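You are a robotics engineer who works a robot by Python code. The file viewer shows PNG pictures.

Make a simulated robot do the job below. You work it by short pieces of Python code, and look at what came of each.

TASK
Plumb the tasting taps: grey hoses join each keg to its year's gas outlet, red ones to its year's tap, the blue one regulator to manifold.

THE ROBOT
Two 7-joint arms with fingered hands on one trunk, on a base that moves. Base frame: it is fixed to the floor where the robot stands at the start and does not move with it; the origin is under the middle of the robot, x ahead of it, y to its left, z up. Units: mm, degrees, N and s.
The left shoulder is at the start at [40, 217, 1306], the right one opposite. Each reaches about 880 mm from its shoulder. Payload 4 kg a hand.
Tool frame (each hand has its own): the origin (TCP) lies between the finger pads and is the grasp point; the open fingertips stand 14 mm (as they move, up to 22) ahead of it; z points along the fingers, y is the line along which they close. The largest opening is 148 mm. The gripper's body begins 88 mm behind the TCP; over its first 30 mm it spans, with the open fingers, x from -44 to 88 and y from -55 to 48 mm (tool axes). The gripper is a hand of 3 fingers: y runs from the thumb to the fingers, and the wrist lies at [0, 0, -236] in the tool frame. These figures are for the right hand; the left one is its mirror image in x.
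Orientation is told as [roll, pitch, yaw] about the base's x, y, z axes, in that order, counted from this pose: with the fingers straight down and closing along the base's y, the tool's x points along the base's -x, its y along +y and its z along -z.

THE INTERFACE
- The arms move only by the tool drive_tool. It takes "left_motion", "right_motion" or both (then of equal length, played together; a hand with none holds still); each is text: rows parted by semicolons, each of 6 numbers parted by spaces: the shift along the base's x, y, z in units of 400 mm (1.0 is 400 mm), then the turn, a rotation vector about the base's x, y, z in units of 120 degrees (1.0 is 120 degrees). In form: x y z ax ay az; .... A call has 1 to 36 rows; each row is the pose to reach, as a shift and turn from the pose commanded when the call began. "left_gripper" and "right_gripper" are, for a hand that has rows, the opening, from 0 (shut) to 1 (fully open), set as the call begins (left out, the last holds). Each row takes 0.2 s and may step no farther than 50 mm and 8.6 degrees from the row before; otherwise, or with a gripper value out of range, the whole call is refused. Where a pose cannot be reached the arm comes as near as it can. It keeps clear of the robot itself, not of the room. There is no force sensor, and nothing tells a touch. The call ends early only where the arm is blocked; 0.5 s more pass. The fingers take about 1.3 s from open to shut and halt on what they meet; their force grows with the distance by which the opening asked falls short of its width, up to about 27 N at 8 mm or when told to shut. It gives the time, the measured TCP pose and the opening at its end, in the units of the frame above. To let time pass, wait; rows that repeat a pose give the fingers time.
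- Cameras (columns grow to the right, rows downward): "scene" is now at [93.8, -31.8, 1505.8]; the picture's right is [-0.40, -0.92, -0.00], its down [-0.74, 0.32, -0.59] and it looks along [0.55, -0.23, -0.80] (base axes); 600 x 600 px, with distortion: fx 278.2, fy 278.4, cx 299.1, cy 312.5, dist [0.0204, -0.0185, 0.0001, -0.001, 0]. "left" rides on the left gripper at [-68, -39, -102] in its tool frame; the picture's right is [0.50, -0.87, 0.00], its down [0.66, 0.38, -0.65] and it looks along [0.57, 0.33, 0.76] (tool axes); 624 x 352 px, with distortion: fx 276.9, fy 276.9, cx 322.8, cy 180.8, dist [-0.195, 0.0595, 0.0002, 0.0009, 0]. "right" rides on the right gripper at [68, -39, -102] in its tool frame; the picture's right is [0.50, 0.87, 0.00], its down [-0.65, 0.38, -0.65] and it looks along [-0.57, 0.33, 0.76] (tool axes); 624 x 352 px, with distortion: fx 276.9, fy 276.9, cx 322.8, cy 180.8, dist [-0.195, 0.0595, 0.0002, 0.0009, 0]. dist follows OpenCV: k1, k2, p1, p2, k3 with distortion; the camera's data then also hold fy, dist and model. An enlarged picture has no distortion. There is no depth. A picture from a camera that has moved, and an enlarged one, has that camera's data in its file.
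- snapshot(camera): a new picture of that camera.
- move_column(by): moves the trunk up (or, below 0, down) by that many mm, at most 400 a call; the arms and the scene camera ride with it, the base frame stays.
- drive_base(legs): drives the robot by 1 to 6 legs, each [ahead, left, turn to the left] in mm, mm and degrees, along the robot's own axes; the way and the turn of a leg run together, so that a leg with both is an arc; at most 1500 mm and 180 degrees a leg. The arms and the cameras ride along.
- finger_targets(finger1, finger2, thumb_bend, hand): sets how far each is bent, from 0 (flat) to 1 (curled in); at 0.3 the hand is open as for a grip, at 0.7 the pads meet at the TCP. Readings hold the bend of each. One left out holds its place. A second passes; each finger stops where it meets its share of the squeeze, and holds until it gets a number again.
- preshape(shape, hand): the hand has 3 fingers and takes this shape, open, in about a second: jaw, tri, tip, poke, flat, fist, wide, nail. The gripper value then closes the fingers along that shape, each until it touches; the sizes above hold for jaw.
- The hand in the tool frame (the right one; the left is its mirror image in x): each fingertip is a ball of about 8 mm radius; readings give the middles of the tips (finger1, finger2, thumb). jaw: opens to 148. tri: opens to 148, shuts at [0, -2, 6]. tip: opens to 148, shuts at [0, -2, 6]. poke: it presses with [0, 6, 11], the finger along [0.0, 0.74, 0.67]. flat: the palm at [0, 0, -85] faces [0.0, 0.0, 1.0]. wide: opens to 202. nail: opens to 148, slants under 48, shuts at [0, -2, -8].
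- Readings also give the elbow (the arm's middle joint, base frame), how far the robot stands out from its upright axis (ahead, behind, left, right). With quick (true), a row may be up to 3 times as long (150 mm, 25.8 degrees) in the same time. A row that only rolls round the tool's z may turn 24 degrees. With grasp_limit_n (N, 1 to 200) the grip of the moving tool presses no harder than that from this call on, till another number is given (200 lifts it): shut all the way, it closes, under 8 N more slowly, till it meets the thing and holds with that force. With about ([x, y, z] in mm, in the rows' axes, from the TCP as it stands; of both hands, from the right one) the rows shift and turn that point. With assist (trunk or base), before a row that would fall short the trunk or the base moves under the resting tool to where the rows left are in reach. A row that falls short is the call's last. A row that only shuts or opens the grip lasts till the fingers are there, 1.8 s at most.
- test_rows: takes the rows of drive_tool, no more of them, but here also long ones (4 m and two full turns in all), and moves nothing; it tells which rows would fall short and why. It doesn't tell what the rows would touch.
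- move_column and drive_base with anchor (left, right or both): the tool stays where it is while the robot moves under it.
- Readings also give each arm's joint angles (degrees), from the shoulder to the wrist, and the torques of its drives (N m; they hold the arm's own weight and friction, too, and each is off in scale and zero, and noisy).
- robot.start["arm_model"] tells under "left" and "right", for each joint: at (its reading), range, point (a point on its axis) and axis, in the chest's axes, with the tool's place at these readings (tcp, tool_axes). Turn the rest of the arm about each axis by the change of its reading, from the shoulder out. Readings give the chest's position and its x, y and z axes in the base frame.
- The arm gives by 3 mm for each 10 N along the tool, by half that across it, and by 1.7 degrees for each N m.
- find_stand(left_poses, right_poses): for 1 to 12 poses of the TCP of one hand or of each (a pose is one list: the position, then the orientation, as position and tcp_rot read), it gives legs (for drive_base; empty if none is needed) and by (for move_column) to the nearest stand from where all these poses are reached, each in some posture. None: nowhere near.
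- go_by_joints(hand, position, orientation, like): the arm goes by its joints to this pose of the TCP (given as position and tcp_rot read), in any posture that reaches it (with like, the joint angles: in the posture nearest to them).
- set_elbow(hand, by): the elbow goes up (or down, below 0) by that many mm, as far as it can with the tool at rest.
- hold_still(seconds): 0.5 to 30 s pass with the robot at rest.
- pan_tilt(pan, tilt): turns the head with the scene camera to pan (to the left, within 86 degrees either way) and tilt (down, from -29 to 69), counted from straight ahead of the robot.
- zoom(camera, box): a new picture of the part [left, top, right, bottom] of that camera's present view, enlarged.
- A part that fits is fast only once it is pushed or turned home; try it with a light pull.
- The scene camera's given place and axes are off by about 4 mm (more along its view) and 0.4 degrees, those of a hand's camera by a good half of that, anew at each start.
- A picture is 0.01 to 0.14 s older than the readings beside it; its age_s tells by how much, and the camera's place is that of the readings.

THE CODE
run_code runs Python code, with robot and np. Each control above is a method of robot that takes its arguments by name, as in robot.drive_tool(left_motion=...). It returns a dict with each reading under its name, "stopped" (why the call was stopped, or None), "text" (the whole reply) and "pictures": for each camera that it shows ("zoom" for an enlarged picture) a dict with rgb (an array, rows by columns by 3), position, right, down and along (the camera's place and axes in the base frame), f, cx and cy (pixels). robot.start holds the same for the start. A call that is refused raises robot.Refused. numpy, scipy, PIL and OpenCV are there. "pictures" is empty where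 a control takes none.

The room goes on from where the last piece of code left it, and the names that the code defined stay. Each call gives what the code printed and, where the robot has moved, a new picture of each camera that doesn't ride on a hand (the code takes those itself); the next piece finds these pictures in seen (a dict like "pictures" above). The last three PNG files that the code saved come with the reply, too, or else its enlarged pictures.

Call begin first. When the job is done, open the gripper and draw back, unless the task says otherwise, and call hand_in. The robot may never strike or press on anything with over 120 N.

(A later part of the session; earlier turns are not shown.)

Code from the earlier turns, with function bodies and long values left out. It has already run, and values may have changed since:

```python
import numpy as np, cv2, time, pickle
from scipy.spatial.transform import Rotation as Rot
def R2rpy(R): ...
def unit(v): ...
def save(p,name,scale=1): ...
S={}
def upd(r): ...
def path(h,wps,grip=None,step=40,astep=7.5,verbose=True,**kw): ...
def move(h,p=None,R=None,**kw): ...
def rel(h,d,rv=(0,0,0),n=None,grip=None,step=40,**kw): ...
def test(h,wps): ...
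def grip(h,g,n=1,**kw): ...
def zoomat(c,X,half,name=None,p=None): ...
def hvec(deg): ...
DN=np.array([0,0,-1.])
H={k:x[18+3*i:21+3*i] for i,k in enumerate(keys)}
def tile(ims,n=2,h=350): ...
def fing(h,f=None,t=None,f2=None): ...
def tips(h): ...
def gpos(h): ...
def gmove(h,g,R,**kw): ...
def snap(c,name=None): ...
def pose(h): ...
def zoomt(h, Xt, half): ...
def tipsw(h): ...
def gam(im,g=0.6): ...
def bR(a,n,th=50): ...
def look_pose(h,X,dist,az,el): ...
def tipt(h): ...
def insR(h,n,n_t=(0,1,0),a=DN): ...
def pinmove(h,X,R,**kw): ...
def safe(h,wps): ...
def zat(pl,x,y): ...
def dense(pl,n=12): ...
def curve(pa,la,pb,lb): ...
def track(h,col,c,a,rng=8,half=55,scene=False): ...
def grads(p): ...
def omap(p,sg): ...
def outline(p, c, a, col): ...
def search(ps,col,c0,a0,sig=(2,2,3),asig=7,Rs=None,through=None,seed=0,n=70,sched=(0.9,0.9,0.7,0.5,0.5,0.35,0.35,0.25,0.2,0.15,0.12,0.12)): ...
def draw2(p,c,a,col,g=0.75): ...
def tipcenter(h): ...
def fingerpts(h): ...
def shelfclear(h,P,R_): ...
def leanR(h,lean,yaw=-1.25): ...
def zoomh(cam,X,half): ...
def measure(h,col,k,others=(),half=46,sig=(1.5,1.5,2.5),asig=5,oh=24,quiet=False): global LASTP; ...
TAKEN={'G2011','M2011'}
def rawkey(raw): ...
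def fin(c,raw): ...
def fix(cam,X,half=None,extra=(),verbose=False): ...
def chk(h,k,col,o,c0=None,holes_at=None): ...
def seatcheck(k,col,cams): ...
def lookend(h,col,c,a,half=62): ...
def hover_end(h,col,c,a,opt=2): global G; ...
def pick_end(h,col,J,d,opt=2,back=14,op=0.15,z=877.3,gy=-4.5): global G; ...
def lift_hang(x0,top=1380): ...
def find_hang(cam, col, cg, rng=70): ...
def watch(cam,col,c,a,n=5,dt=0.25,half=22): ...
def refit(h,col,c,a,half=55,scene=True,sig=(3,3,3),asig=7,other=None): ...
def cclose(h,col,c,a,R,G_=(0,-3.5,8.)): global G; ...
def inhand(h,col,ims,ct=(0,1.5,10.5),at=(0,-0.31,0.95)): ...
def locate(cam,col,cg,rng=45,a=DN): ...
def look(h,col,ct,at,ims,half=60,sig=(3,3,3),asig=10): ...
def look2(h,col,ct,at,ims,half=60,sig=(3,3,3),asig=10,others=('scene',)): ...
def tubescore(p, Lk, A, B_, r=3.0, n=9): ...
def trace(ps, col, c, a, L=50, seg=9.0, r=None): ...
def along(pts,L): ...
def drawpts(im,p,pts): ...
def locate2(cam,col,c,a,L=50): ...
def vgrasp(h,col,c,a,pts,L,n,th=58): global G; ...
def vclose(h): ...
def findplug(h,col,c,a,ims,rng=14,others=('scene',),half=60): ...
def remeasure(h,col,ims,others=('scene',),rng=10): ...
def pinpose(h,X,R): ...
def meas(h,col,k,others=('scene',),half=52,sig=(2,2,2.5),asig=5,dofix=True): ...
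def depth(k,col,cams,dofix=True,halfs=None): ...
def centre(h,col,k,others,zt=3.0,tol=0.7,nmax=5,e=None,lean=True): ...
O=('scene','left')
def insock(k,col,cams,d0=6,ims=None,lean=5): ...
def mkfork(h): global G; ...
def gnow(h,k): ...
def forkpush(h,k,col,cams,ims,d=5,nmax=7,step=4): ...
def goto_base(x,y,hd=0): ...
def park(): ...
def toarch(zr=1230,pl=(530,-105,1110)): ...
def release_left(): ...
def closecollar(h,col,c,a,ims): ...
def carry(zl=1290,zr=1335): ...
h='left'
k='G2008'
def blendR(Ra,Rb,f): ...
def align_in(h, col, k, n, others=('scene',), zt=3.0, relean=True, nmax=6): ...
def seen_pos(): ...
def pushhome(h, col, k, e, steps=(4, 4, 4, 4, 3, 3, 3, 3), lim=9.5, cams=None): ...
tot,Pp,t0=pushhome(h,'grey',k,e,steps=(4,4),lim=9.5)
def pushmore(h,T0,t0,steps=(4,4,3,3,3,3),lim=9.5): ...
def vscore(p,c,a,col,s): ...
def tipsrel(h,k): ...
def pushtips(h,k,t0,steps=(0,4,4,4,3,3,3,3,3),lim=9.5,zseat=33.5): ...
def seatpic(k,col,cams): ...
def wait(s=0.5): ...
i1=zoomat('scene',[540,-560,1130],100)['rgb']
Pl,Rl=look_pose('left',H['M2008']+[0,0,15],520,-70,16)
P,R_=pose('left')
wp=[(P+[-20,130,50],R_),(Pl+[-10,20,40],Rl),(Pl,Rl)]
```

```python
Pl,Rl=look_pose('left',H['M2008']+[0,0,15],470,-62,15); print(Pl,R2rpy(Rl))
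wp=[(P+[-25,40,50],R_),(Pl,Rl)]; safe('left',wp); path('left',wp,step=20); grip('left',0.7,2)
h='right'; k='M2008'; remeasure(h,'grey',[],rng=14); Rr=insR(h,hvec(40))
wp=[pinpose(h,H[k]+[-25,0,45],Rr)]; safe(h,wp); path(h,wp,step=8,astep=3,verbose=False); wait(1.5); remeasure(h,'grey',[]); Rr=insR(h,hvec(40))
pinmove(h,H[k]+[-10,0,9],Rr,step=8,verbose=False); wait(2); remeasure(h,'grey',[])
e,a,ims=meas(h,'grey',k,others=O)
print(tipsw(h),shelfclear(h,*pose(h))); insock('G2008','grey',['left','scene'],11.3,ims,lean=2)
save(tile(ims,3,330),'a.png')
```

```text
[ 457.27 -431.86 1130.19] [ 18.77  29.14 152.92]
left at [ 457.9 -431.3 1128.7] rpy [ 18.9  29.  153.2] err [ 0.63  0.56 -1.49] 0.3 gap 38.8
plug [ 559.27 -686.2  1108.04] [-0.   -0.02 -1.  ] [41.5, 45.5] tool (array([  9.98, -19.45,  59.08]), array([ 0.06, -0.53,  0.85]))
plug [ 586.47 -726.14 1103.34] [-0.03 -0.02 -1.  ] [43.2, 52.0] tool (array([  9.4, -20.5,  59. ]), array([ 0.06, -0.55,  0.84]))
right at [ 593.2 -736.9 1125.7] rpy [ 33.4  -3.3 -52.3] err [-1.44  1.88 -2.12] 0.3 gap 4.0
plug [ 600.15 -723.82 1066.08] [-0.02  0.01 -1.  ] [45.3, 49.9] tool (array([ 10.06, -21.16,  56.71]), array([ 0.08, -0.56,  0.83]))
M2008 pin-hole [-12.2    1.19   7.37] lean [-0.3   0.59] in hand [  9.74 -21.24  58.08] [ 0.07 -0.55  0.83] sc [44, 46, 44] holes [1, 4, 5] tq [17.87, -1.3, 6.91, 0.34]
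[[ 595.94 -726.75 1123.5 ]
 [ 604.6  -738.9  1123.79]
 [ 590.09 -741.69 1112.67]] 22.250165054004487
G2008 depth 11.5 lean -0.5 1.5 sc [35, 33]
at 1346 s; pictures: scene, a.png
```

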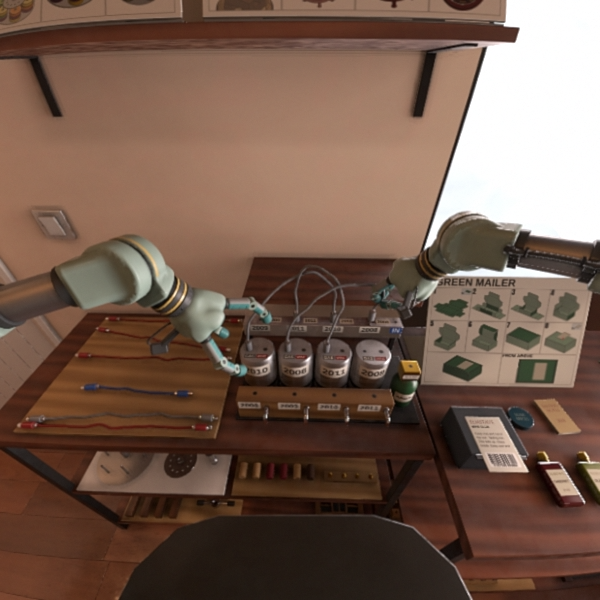

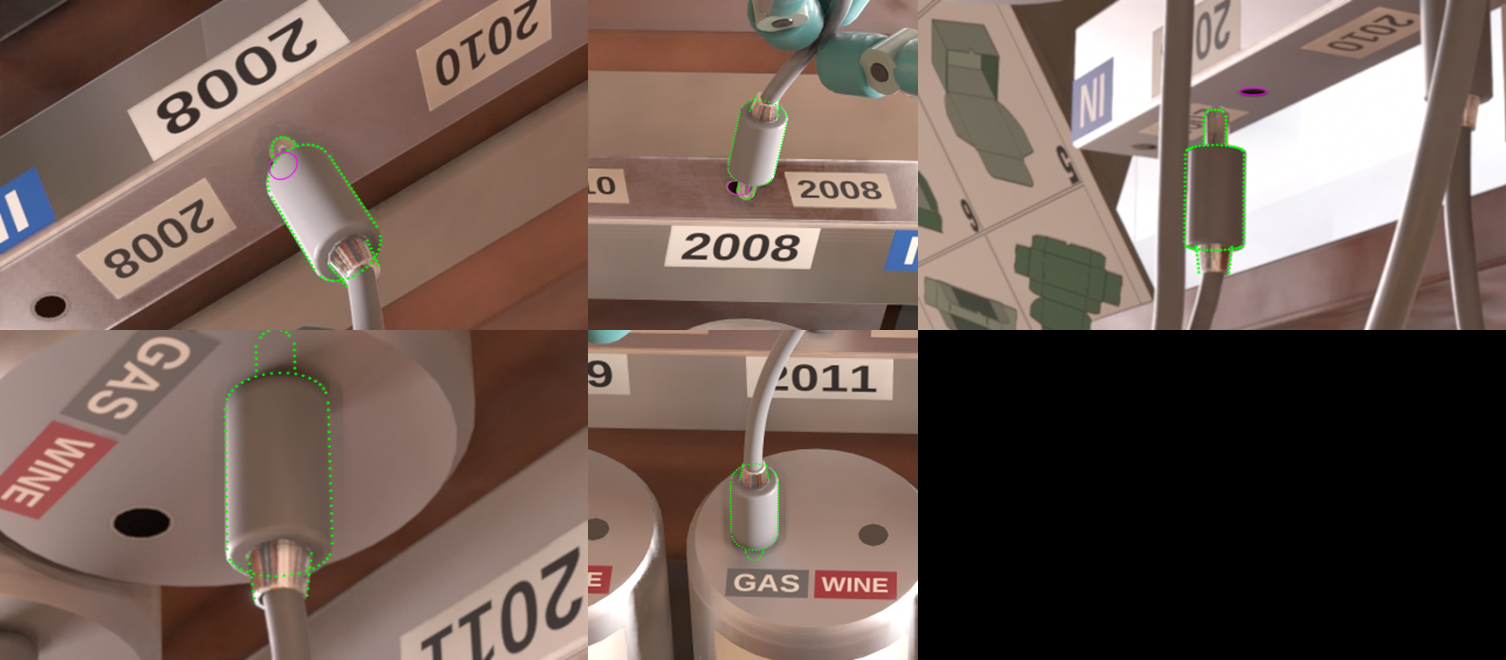

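```python
e,ims=centre(h,'grey',k,O,e=e,zt=2.5)
def softpush(h,col,k,cams,e,ims,goal=5.0,nmax=6):
    t0=S[h+'_joint torques'][0]
    rel(h,[-e[0],-e[1],-e[2]-3.0],n=3); wait(0.7); d=2.0
    for i in range(nmax):
        im=[]; d,c,a=insock(k,col,cams,d+0.7,im); sc=shelfclear(h,*pose(h)); dt=t0-S[h+'_joint torques'][0]
        lean=np.degrees(np.hypot(a[0],a[1])); print('   tips',(tipsw(h).mean(0)-H[k]).round(1),'shelf %.1f dtq %.1f'%(sc,dt))
        if d>=goal or lean>14 or i==nmax-1: break
        rel(h,[np.clip(a[0]*35,-4,4),np.clip(a[1]*35,-4,4),-(2.5 if lean<5 and sc>1.5 else 0)],n=3); wait(0.7)
    ims+=im; return d,c,a
if np.hypot(e[0],e[1])<1.0:
    ims=[]; d,c,a=softpush(h,'grey',k,['left','scene','right'],e,ims)
save(tile(ims,3,330),'a.png')
```

```text
M2008 pin-hole [ 0.05 -1.72  1.94] lean [-1.58  0.17] in hand [  9.61 -21.51  58.48] [ 0.08 -0.56  0.82] sc [48, 55, 39] holes [1, 4, 4] tq [18.01, -1.02, 7.05, 0.18]
M2008 pin-hole [ 0.56 -0.11  2.93] lean [-1.23  0.44] in hand [  9.16 -21.55  59.12] [ 0.08 -0.56  0.83] sc [43, 52, 42] holes [1, 4, 4] tq [18.15, -1.39, 6.95, 0.07]
M2008 depth 0.6 lean -1.7 -4.6 sc [33, 52, 52]
   tips [ -5.  -11.6  76.8] shelf 8.8 dtq 0.5
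M2008 depth 1.0 lean -8.4 -1.0 sc [39, 53, 54]
   tips [ -5.4 -14.9  74.5] shelf 6.6 dtq 0.5
M2008 depth 1.6 lean -2.8 0.1 sc [35, 54, 53]
   tips [ -9.  -15.6  74.5] shelf 8.1 dtq 0.8
M2008 depth 1.4 lean -3.9 -2.3 sc [35, 50, 51]
   tips [-11.4 -15.6  72.2] shelf 7.6 dtq 0.7
M2008 depth 1.9 lean -9.6 2.6 sc [40, 50, 52]
   tips [-12.3 -17.2  68.5] shelf 5.8 dtq 0.7
M2008 depth 1.5 lean -4.3 3.2 sc [34, 49, 51]
   tips [-17.5 -16.4  69.3] shelf 10.2 dtq 1.3
at 1362 s; pictures: scene, a.png
```

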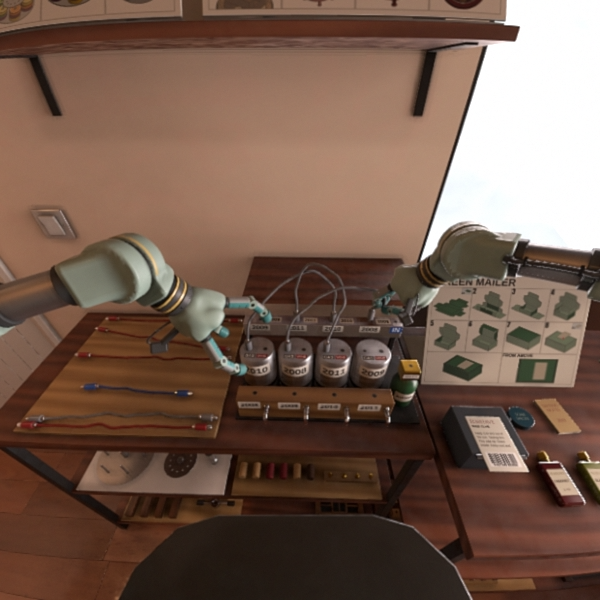

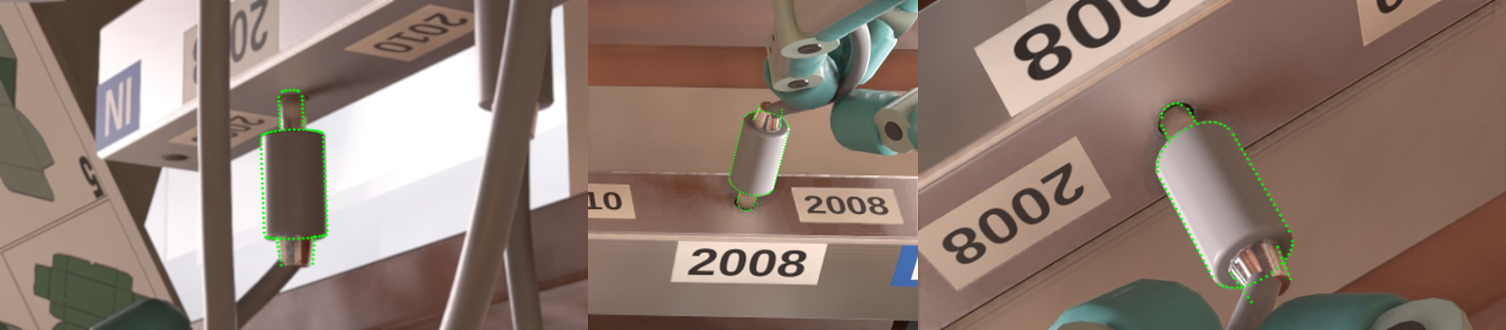

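```python
def straighten(h,col,k,cams,c,a,nst=4,frac=0.85,margin=0.0):
    P,R_=pose(h); tc=tips(h).mean(0); T=P+R_@tc; J=c-a*20.7; v=T-J; Lh=np.linalg.norm(v)
    d=(H[k]-(c+24.2*a))[2]; J1=H[k]+[0,0,44.9-d]
    rv=Rot.align_vectors([[0,0,1.]],[v/Lh])[0].as_rotvec(); print('angle',np.degrees(np.linalg.norm(rv)),'Lh',Lh)
    for i in range(1,nst+1):
        f=i/nst; Tn=J+(J1-J)*f+Rot.from_rotvec(rv*f).apply(v)+[0,0,margin*f]; Rn=Rot.from_rotvec(rv*f*frac).as_matrix()@R_
        wp=[(Tn-Rn@tc,Rn)]; safe(h,wp); path(h,wp,step=3,astep=2.5,verbose=False); wait(0.5); im=[]
        d,c1,a1=insock(k,col,cams,max(d,1),im); print('   tips',(tipsw(h).mean(0)-H[k]).round(1),'shelf %.1f'%shelfclear(h,*pose(h)),S[h+'_joint torques'][0])
        if np.degrees(np.hypot(a1[0],a1[1]))>15: break
    return d,c1,a1,im
CAMS=['left','scene','right']
d,c,a,ims=straighten(h,'grey',k,CAMS,c,a); save(tile(ims,3,330),'a.png')
```

```text
angle 43.20675573179304 Lh 35.78748123361065
M2008 depth 1.5 lean -0.6 -3.5 sc [30, 48, 48]
   tips [-13.7 -11.1  73.4] shelf 9.4 18.31
right at [ 605.6 -732.7 1117.5] rpy [ 14.7  -2.2 -51.2] err [3.37 1.84 0.93] 0.4 gap 3.9
M2008 depth 0.7 lean 16.5 -2.6 sc [34, 45, 45]
   tips [-7.4 -7.9 77.3] shelf 8.2 19.82
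at 1366 s; pictures: scene, a.png
```

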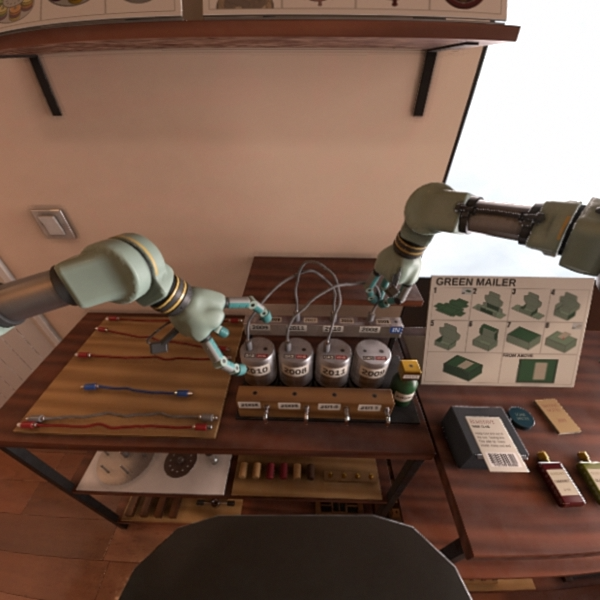

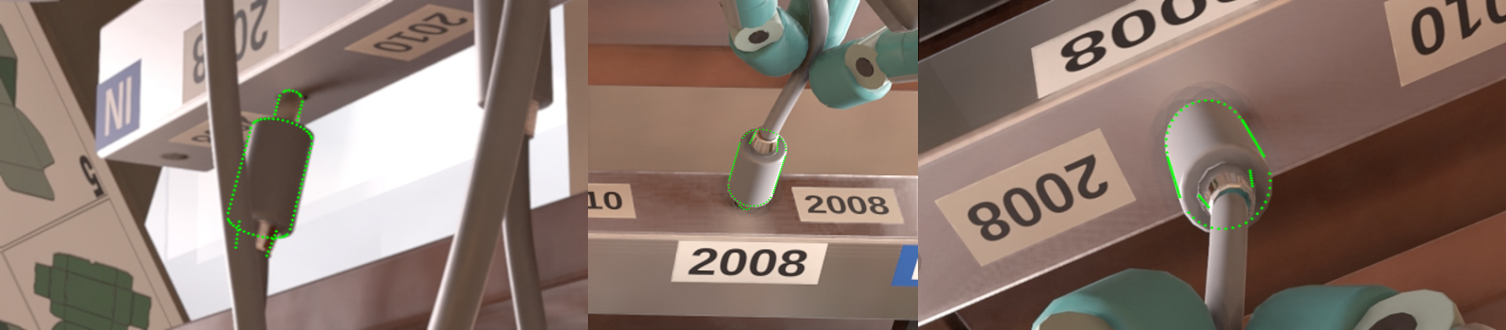

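```python
d,c,a,ims=straighten(h,'grey',k,CAMS,c,a,nst=3,frac=0.9,margin=-1.5); save(tile(ims,3,330),'a.png')
```

```text
angle 17.509812634872112 Lh 36.55983235693664
M2008 depth 1.3 lean 14.7 0.2 sc [34, 46, 46]
   tips [-6.3 -5.4 77.1] shelf 8.2 19.06
M2008 depth 1.0 lean 5.4 4.2 sc [43, 50, 49]
   tips [-2.3 -3.7 79.9] shelf 10.6 20.25
M2008 depth 1.2 lean -1.8 5.4 sc [39, 50, 53]
   tips [-0.2  0.4 79.8] shelf 9.1 19.79
at 1371 s; pictures: scene, a.png
```

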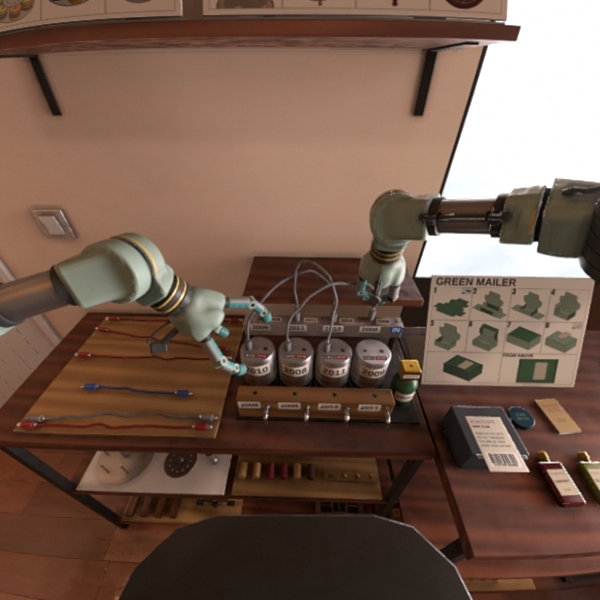

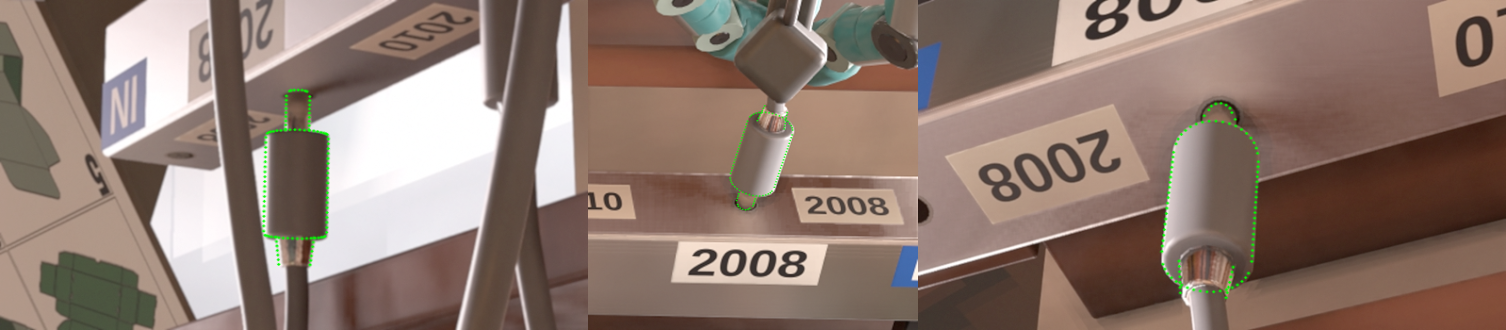

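```python
def softpush2(h,col,k,cams,c,a,goal=5.0,nmax=7,gain=0.6):
    t0=S[h+'_joint torques'][0]
    for i in range(nmax):
        P,R_=pose(h); tc=tips(h).mean(0); T=P+R_@tc; J=c-a*20.7; v=T-J
        d=(H[k]-(c+24.2*a))[2]; lean=np.degrees(np.hypot(a[0],a[1]))
        rv=Rot.align_vectors([[0,0,1.]],[unit(v)])[0].as_rotvec()*gain
        dz=2.5 if lean<4 else (1.0 if lean<7 else 0)
        if shelfclear(h,P,R_)<1: dz=0
        dT=np.r_[(H[k]-T)[:2]*0.8,-dz]; Rn=Rot.from_rotvec(rv).as_matrix()@R_
        path(h,[(T+dT-Rn@tc,Rn)],step=3,astep=2.5,verbose=False); wait(0.6); im=[]
        d,c,a=insock(k,col,cams,max(d,1)+dz/2,im); print('   tips',(tipsw(h).mean(0)-H[k]).round(1),'shelf %.1f dtq %.1f'%(shelfclear(h,*pose(h)),t0-S[h+'_joint torques'][0]))
        if d>=goal or np.degrees(np.hypot(a[0],a[1]))>15: break
    return d,c,a,im
d,c,a,ims=softpush2(h,'grey',k,CAMS,c,a); save(tile(ims,3,330),'a.png')
```

```text
M2008 depth 1.7 lean -8.5 3.5 sc [45, 52, 56]
   tips [ 0.5 -0.5 78.4] shelf 8.2 dtq 0.0
M2008 depth 1.1 lean 6.0 -1.5 sc [41, 48, 49]
   tips [-0.3 -0.9 78.7] shelf 8.7 dtq -0.2
M2008 depth 1.8 lean 9.9 1.7 sc [32, 48, 46]
   tips [ 0.1  0.2 77.5] shelf 7.5 dtq 0.3
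M2008 depth 2.1 lean -11.2 6.2 sc [43, 42, 55]
   tips [-0.5  0.1 76.9] shelf 7.4 dtq 1.4
M2008 depth 2.3 lean -10.7 4.9 sc [42, 49, 52]
   tips [-1.1  0.1 77.2] shelf 7.8 dtq 0.5
M2008 depth 2.1 lean 1.1 -13.1 sc [36, 46, 42]
   tips [ 1.6  1.2 76.9] shelf 5.9 dtq -1.1
M2008 depth 2.0 lean 6.9 -7.5 sc [37, 39, 46]
   tips [ 0.4 -0.6 76.8] shelf 6.4 dtq -0.1
at 1384 s; pictures: scene, a.png
```

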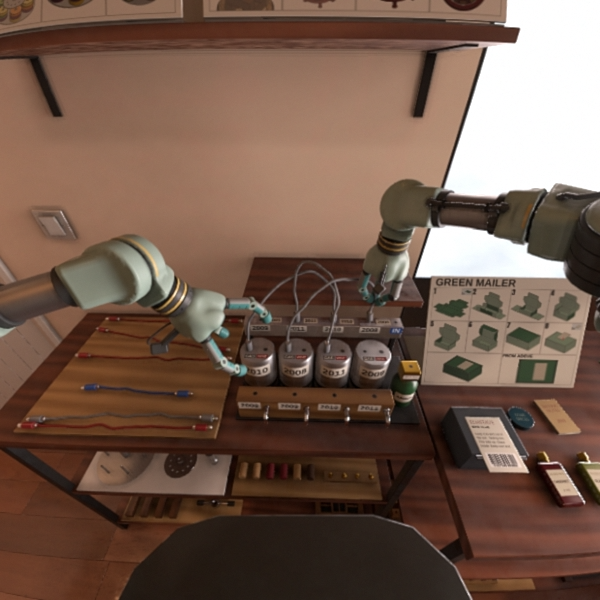

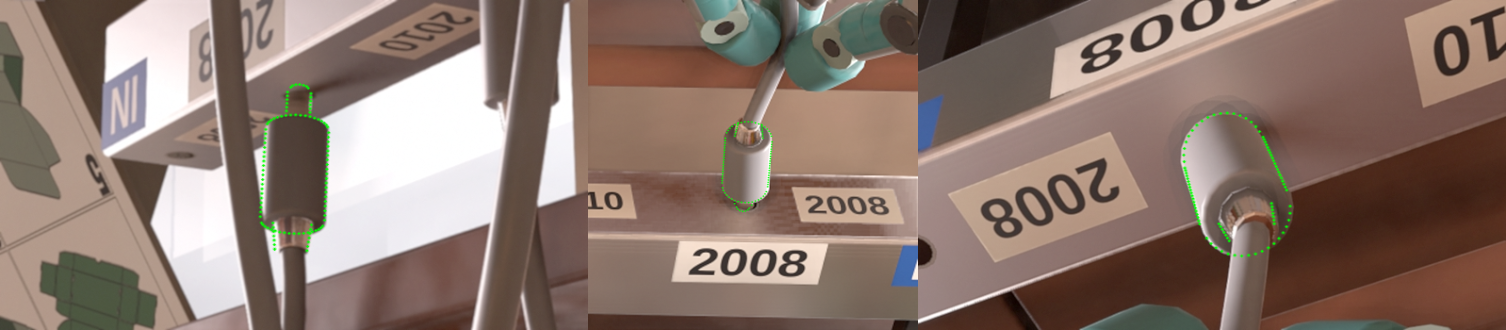

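```python
def lineup(h,col,k,cams,c,a,ztot,nmax=7,gain=0.55):
    for i in range(nmax):
        P,R_=pose(h); tc=tips(h).mean(0); T=P+R_@tc; J=c-a*20.7; v=T-J
        d=(H[k]-(c+24.2*a))[2]; lean=np.degrees(np.hypot(a[0],a[1])); o=(H[k]-T)
        if i and lean<2.2 and np.hypot(o[0],o[1])<1.6: break
        rv=Rot.align_vectors([[0,0,1.]],[unit(v)])[0].as_rotvec()*gain
        dT=np.r_[o[:2]*0.8,(ztot-d+o[2])*0.8]; Rn=Rot.from_rotvec(rv).as_matrix()@R_
        path(h,[(T+dT-Rn@tc,Rn)],step=3,astep=2.5,verbose=False); wait(0.6); im=[]
        d,c,a=insock(k,col,cams,max(d,1),im,lean=7); print('   tips',(tipsw(h).mean(0)-H[k]).round(1),S[h+'_joint torques'][0])
    return d,c,a,im
rel(h,[0,0,2.5],n=2); wait(); d,c,a=insock(k,'grey',CAMS,2,None,lean=7)
d,c,a,ims=lineup(h,'grey',k,CAMS,c,a,81.0); save(tile(ims,3,330),'a.png')
```

```text
M2008 depth 1.6 lean 6.8 -0.8 sc [39, 44, 46]
M2008 depth 1.5 lean 6.0 -1.4 sc [40, 49, 49]
   tips [-0.2 -0.5 79.2] 19.93
M2008 depth 1.7 lean -2.0 1.5 sc [31, 56, 52]
   tips [ 1.  -0.9 79.6] 19.97
M2008 depth 1.2 lean -0.9 -1.1 sc [38, 53, 50]
   tips [-0.5  0.5 80.8] 19.79
at 1390 s; pictures: scene, a.png
```

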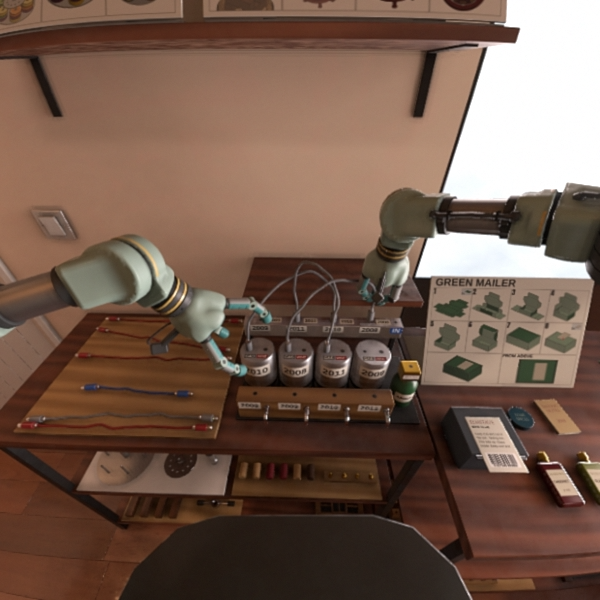

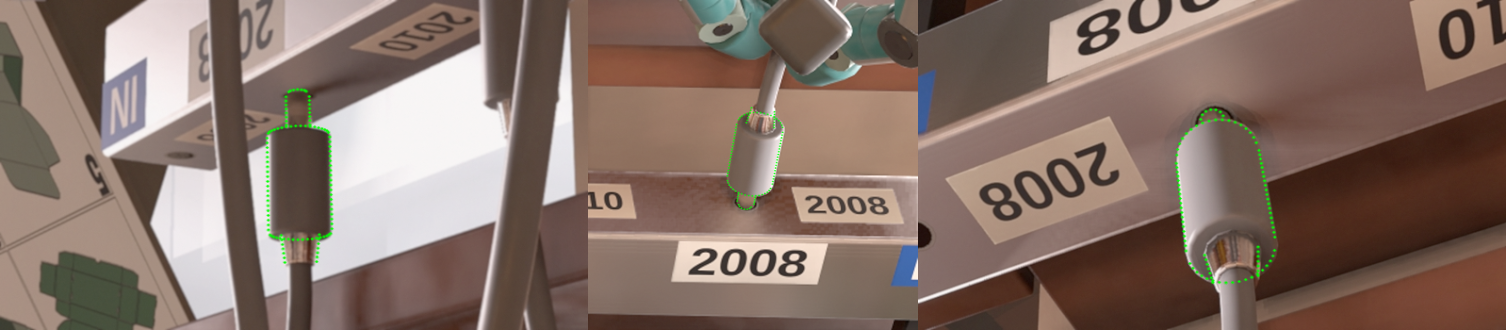

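```python
t0=S[h+'_joint torques'][0]
rel(h,[0,0,-8],n=2); wait(0.6); ims=[]
d,c,a=insock(k,'grey',CAMS,4,ims,lean=8); print((tipsw(h).mean(0)-H[k]).round(1),'shelf %.1f dtq %.1f'%(shelfclear(h,*pose(h)),t0-S[h+'_joint torques'][0])); save(tile(ims,3,330),'a.png')
```

```text
M2008 depth 2.6 lean -11.7 -16.1 sc [31, 49, 52]
[-1.  -0.8 72.1] shelf 2.9 dtq 0.8
at 1392 s; pictures: scene, a.png
```

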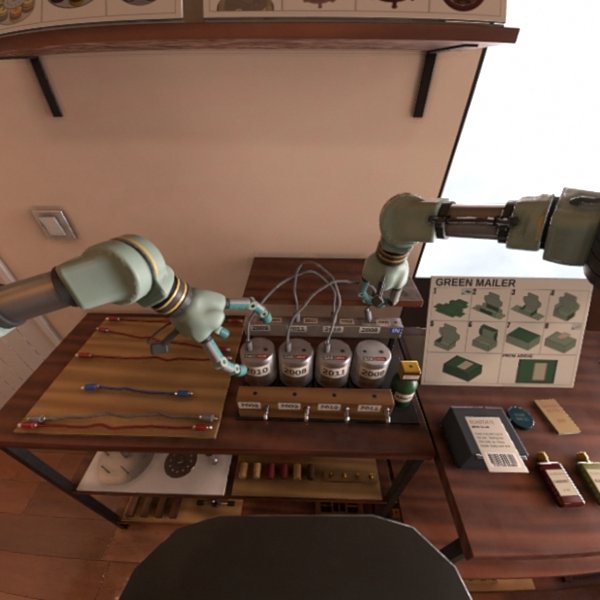

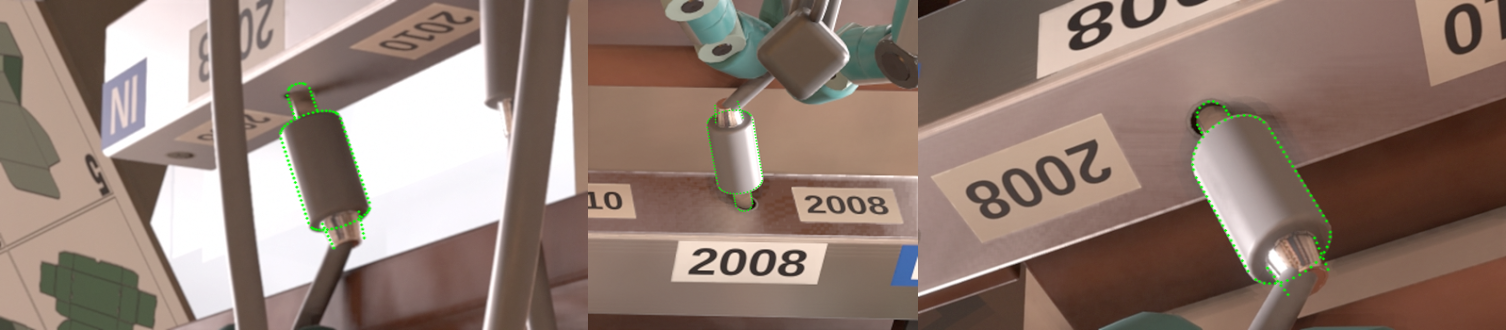

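```python
rel(h,[0,0,6],n=3); wait(); 
fing(h,None,0.675); ims=[]
d,c,a=insock(k,'grey',CAMS,2,ims,lean=10)
Rf=bR(DN,hvec(0),47); tc=np.array([0,-2,6.5]); P,R_=pose(h); T=P+R_@tc
wp=[(T+(H[k]+[-9,0,77]-T)*f-blendR(R_,Rf,f)@tc,blendR(R_,Rf,f)) for f in (0.25,0.5,0.75,1.0)]
print([round(shelfclear(h,*w),1) for w in wp],[round(shelfclear(h,H[k]+[-9,0,z]-Rf@tc,Rf),1) for z in (70,60,50,42)]); print(test(h,wp)); print(R2rpy(R_))
save(tile(ims,3,330),'a.png')
```

```text
M2008 depth 1.7 lean -4.1 -6.6 sc [37, 46, 52]
[np.float64(9.4), np.float64(10.3), np.float64(11.4), np.float64(12.9)] [np.float64(8.0), np.float64(3.8), np.float64(3.7), np.float64(3.7)]
every row is in reach
right fingertips at the last pose, as now bent (base frame): [[607.0, -718.0, 1114.0], [606.0, -733.0, 1114.0], [594.0, -725.0, 1102.0]]
[ 13.42 -12.71 -52.12]
at 1394 s; pictures: scene, a.png
```

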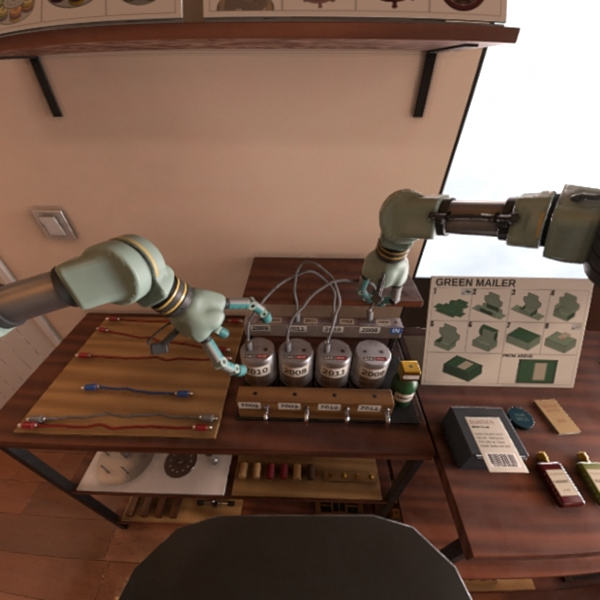

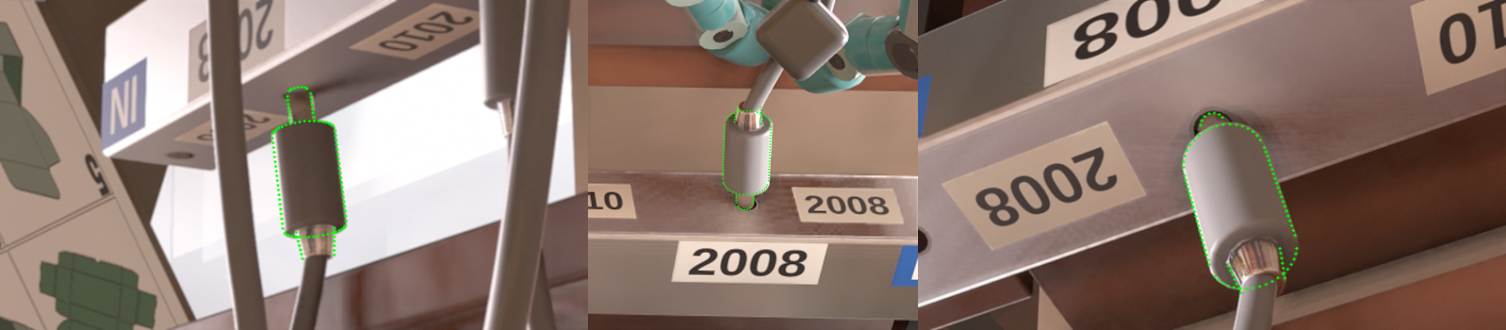

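```python
ims=[]
for i,w in enumerate(wp):
    if i==1: fing(h,None,0.66)
    path(h,[w],step=3,astep=3,verbose=False); wait(); im=[]
    d,c,a=insock(k,'grey',CAMS,2,im,lean=10); print(tips(h).ravel())
    if i in (1,3): ims+=im
save(tile(ims,3,300),'a.png')
```

```text
M2008 depth 1.6 lean -3.9 -9.8 sc [33, 41, 53]
[  6.3   3.8   6.   -8.6   2.3   5.9  -0.5 -14.5   6.1]
M2008 depth 1.9 lean 0.4 -11.4 sc [41, 27, 52]
[  6.3   3.8   6.   -8.6   2.3   5.9   0.3 -15.4   6. ]
M2008 depth 1.6 lean 1.3 -12.3 sc [37, 43, 49]
[  6.3   3.8   6.   -6.3   3.8   5.7   0.3 -15.4   6. ]
M2008 depth 1.6 lean 0.6 -12.2 sc [39, 51, 50]
[  8.4   3.7   5.9  -6.3   3.8   5.7   0.3 -16.    6.8]
at 1403 s; pictures: scene, a.png
```

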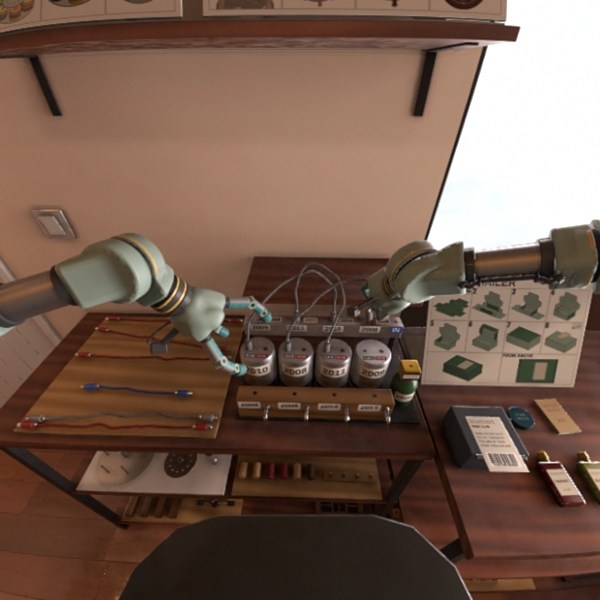

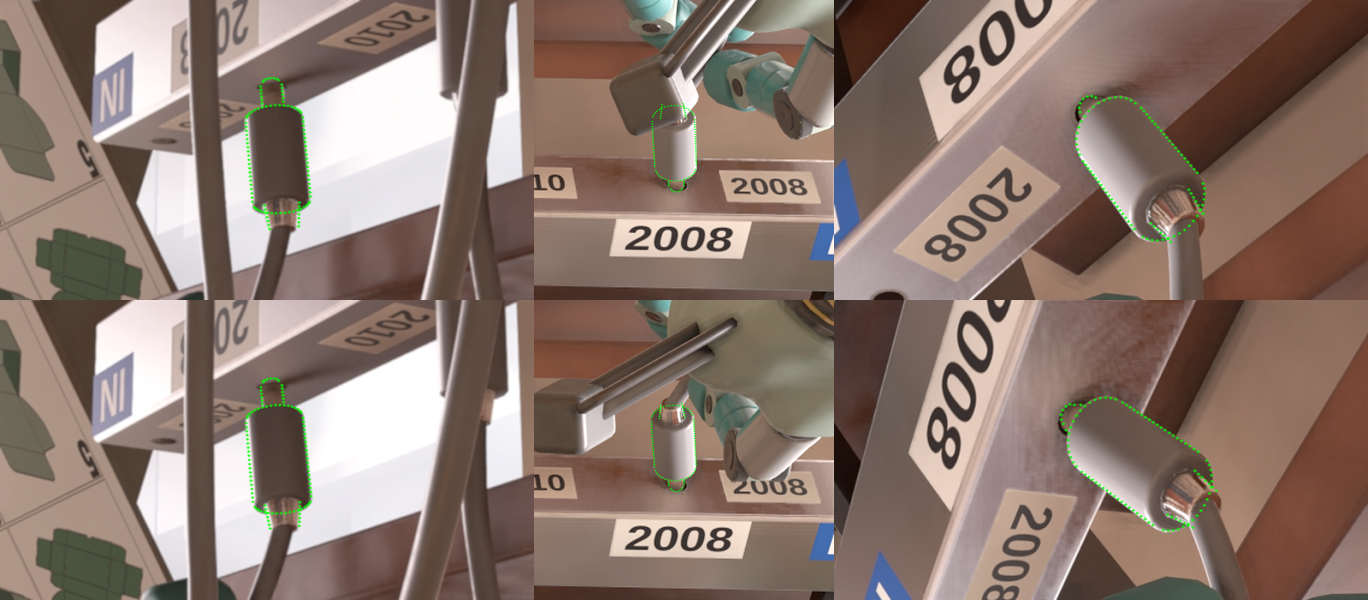

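```python
fing(h,0.68,None); ims=[]
for z in (70,63,56,50):
    move(h,H[k]+[-7,0,z]-Rf@tc,Rf,step=3,verbose=False); wait(); im=[]
    d,c,a=insock(k,'grey',CAMS,2,im,lean=10); print(tips(h).ravel(),(tipsw(h)-H[k]).round(1).ravel(),S[h+'_joint torques'][0])
    if np.degrees(np.hypot(a[0],a[1]))>19: break
save(tile(im,3,330),'a.png')
```

```text
M2008 depth 1.2 lean 22.1 -7.4 sc [43, 46, 48]
[ 10.9   6.5   6.5 -11.7   5.5   6.3   0.7 -15.8   5.6] [  0.2  10.   75.3  -0.8 -12.6  74.8 -16.8  -0.1  60.8] 17.08
at 1406 s; pictures: scene, a.png
```

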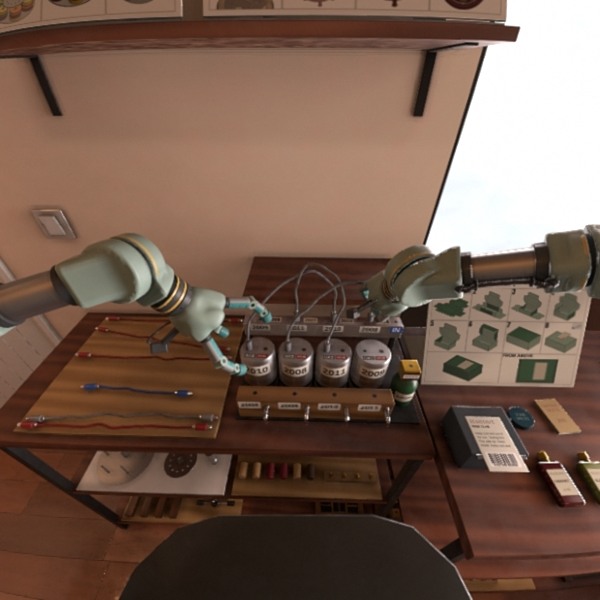

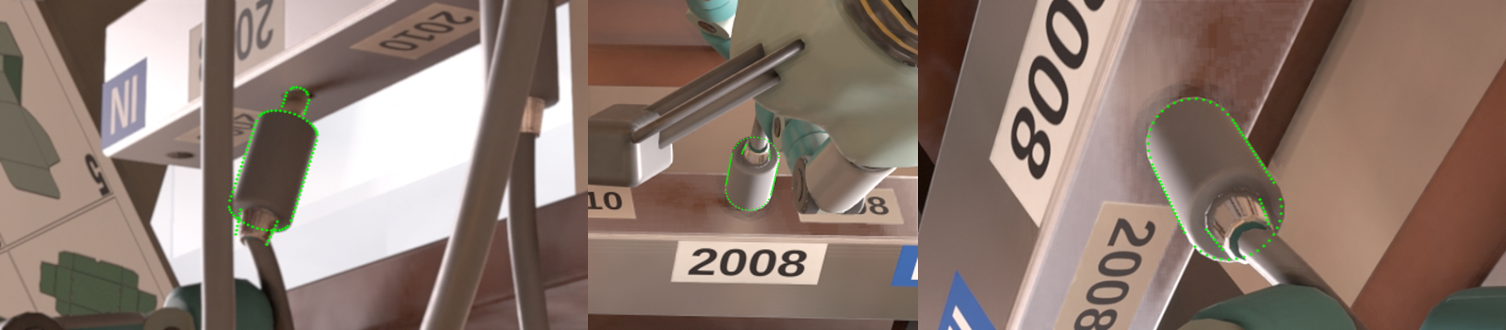

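```python
save(tile([gam(snap('right')['rgb']),gam(zoomh('left',H[k]+[-20,20,80],62)['rgb']),zoomat('scene',H[k]+[-30,40,80],45)['rgb']],2,450),'a.png')
```

```text
at 1406 s; pictures: a.png
```

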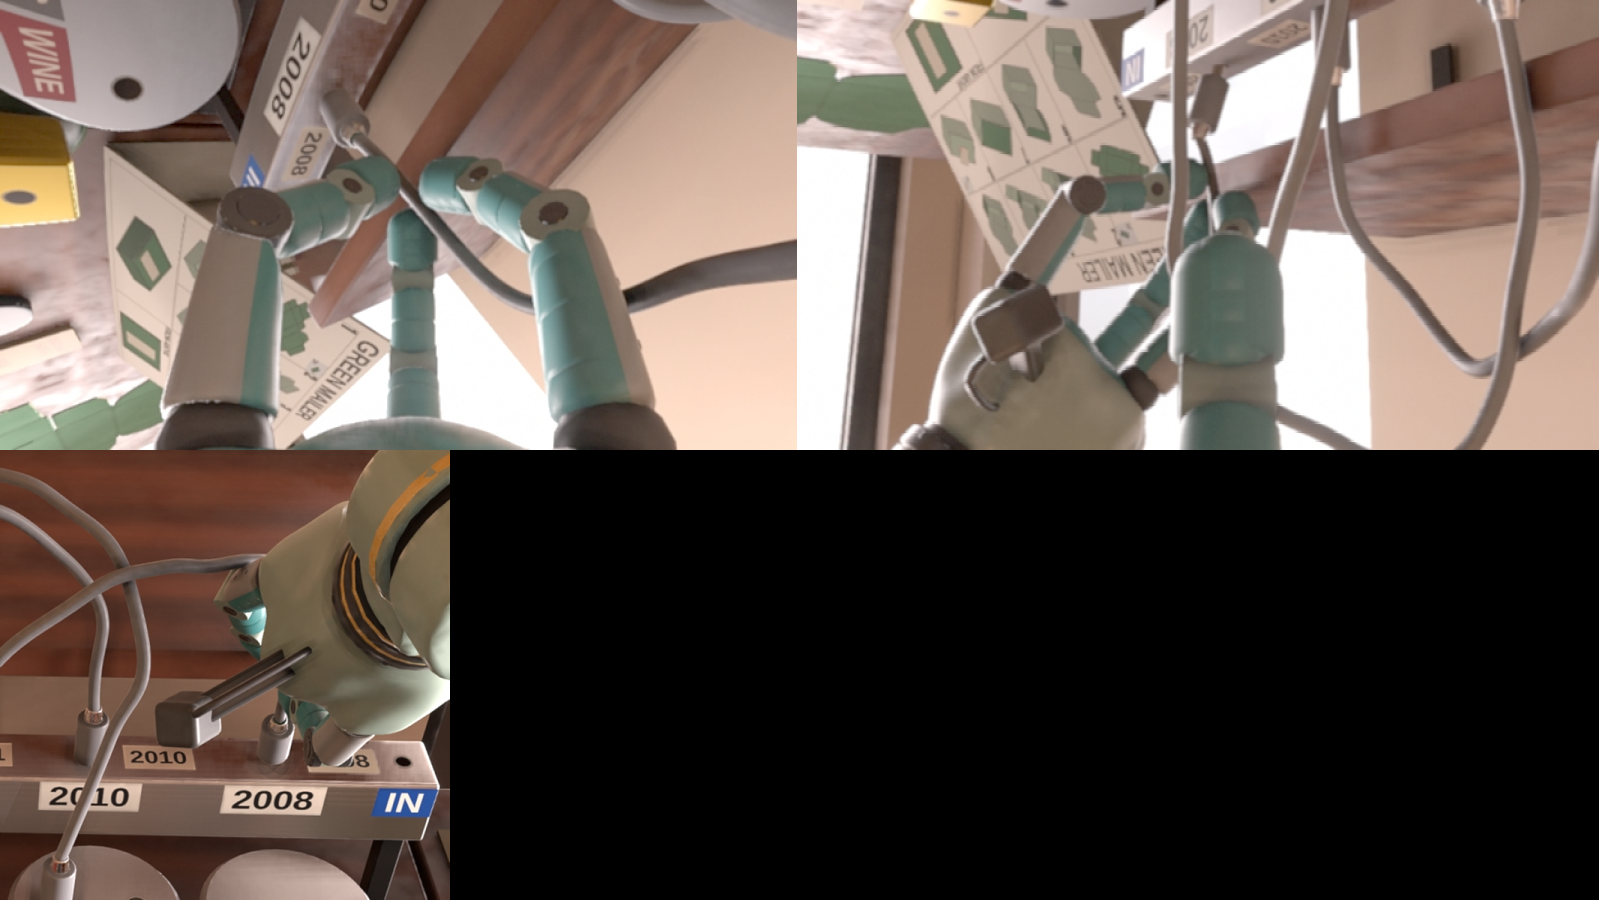

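```python
fing(h,0.655,0.60); T=tips(h); G=(T[0]+T[1])/2; G[0]=0; G=np.array([0,6.,6.]); ims=[]
d,c,a=insock(k,'grey',CAMS,1.5,ims,lean=14); J=c-a*20.7; print('J',J-H[k],'G',gpos(h)-H[k])
gmove(h,[J[0]+5,J[1]-1,H[k][2]+65],Rf,step=3,verbose=False); wait()
d,c,a=insock(k,'grey',CAMS,1.5,ims,lean=14); J=c-a*20.7; print('J',J-H[k],'G',gpos(h)-H[k])
save(tile(ims,3,300),'a.png')
```

```text
M2008 depth 0.2 lean -1.2 -6.5 sc [25, 2, 5]
J [ 1.24  6.42 44.39] G [-0.47 -0.95 74.94]
right at [ 607.1 -720.7 1108.2] rpy [ 43.5  -0.2 -90.6] err [-3.78 -1.15  9.34] 0.8 gap 22.5
M2008 depth -1.3 lean 8.2 -9.3 sc [14, 5, 5]
J [-6.36  7.42 45.11] G [ 7.26  8.06 70.53]
at 1409 s; pictures: scene, a.png
```

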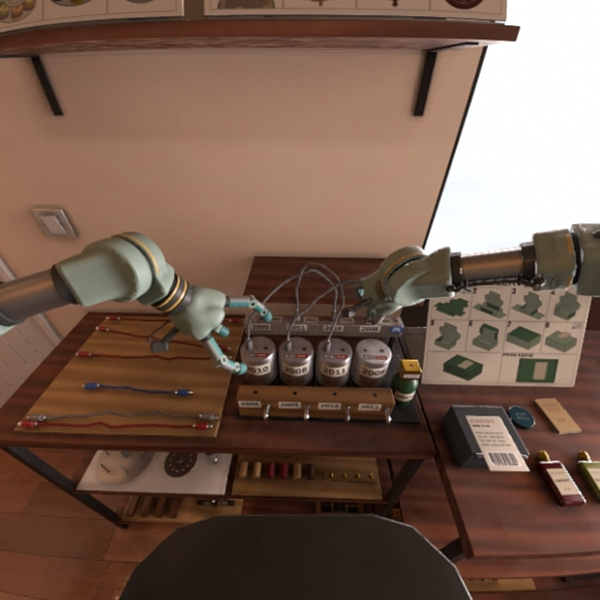

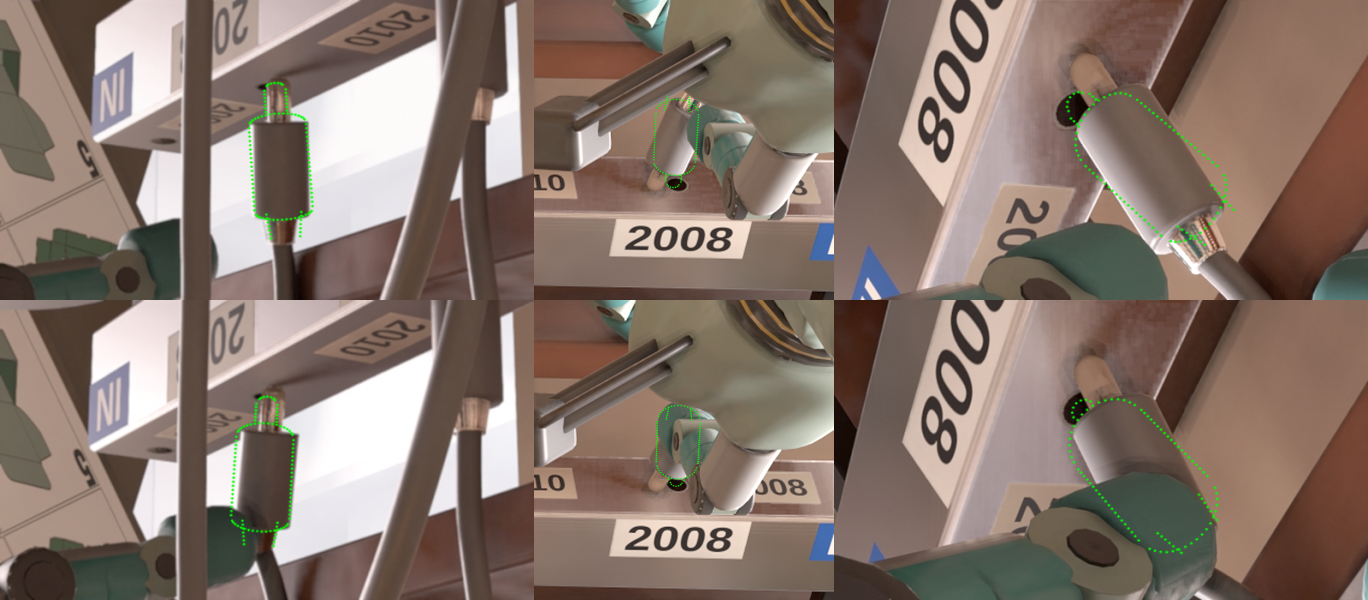

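```python
print(S[h+'_joint torques'][:4])
gmove(h,H[k]+[-1,3,78],Rf,step=4); wait(); print(S[h+'_joint torques'][:4],tips(h).ravel())
ims=[]; fix(h,H[k],100); fix('left',H[k],60); c,a=findplug(h,'grey',H[k]+[0,5,24],DN,ims,rng=10,others=('left',),half=55); print(c+24.2*a-H[k])
ims.append(gam(snap('right')['rgb'])); save(tile(ims,2,350),'a.png')
```

```text
[13.34, -1.4, 4.29, -0.54]
right at [ 602.7 -723.8 1107.1] rpy [ 42.6  -0.3 -89.7] err [-0.94 -1.83 -4.76] 0.6 gap 22.5
[17.96, -1.49, 6.33, -0.4] [ 15.2   9.1   6.5 -14.7   9.    6.3   0.9 -26.6   6. ]
plug [ 616.53 -728.27 1058.77] [-0.03  0.03 -1.  ] [35.0, 44.6] tool (array([ -3.78, -22.36,  44.18]), array([ 0.04, -0.7 ,  0.71]))
[ 2.56 -2.46  1.04]
at 1414 s; pictures: scene, a.png
```

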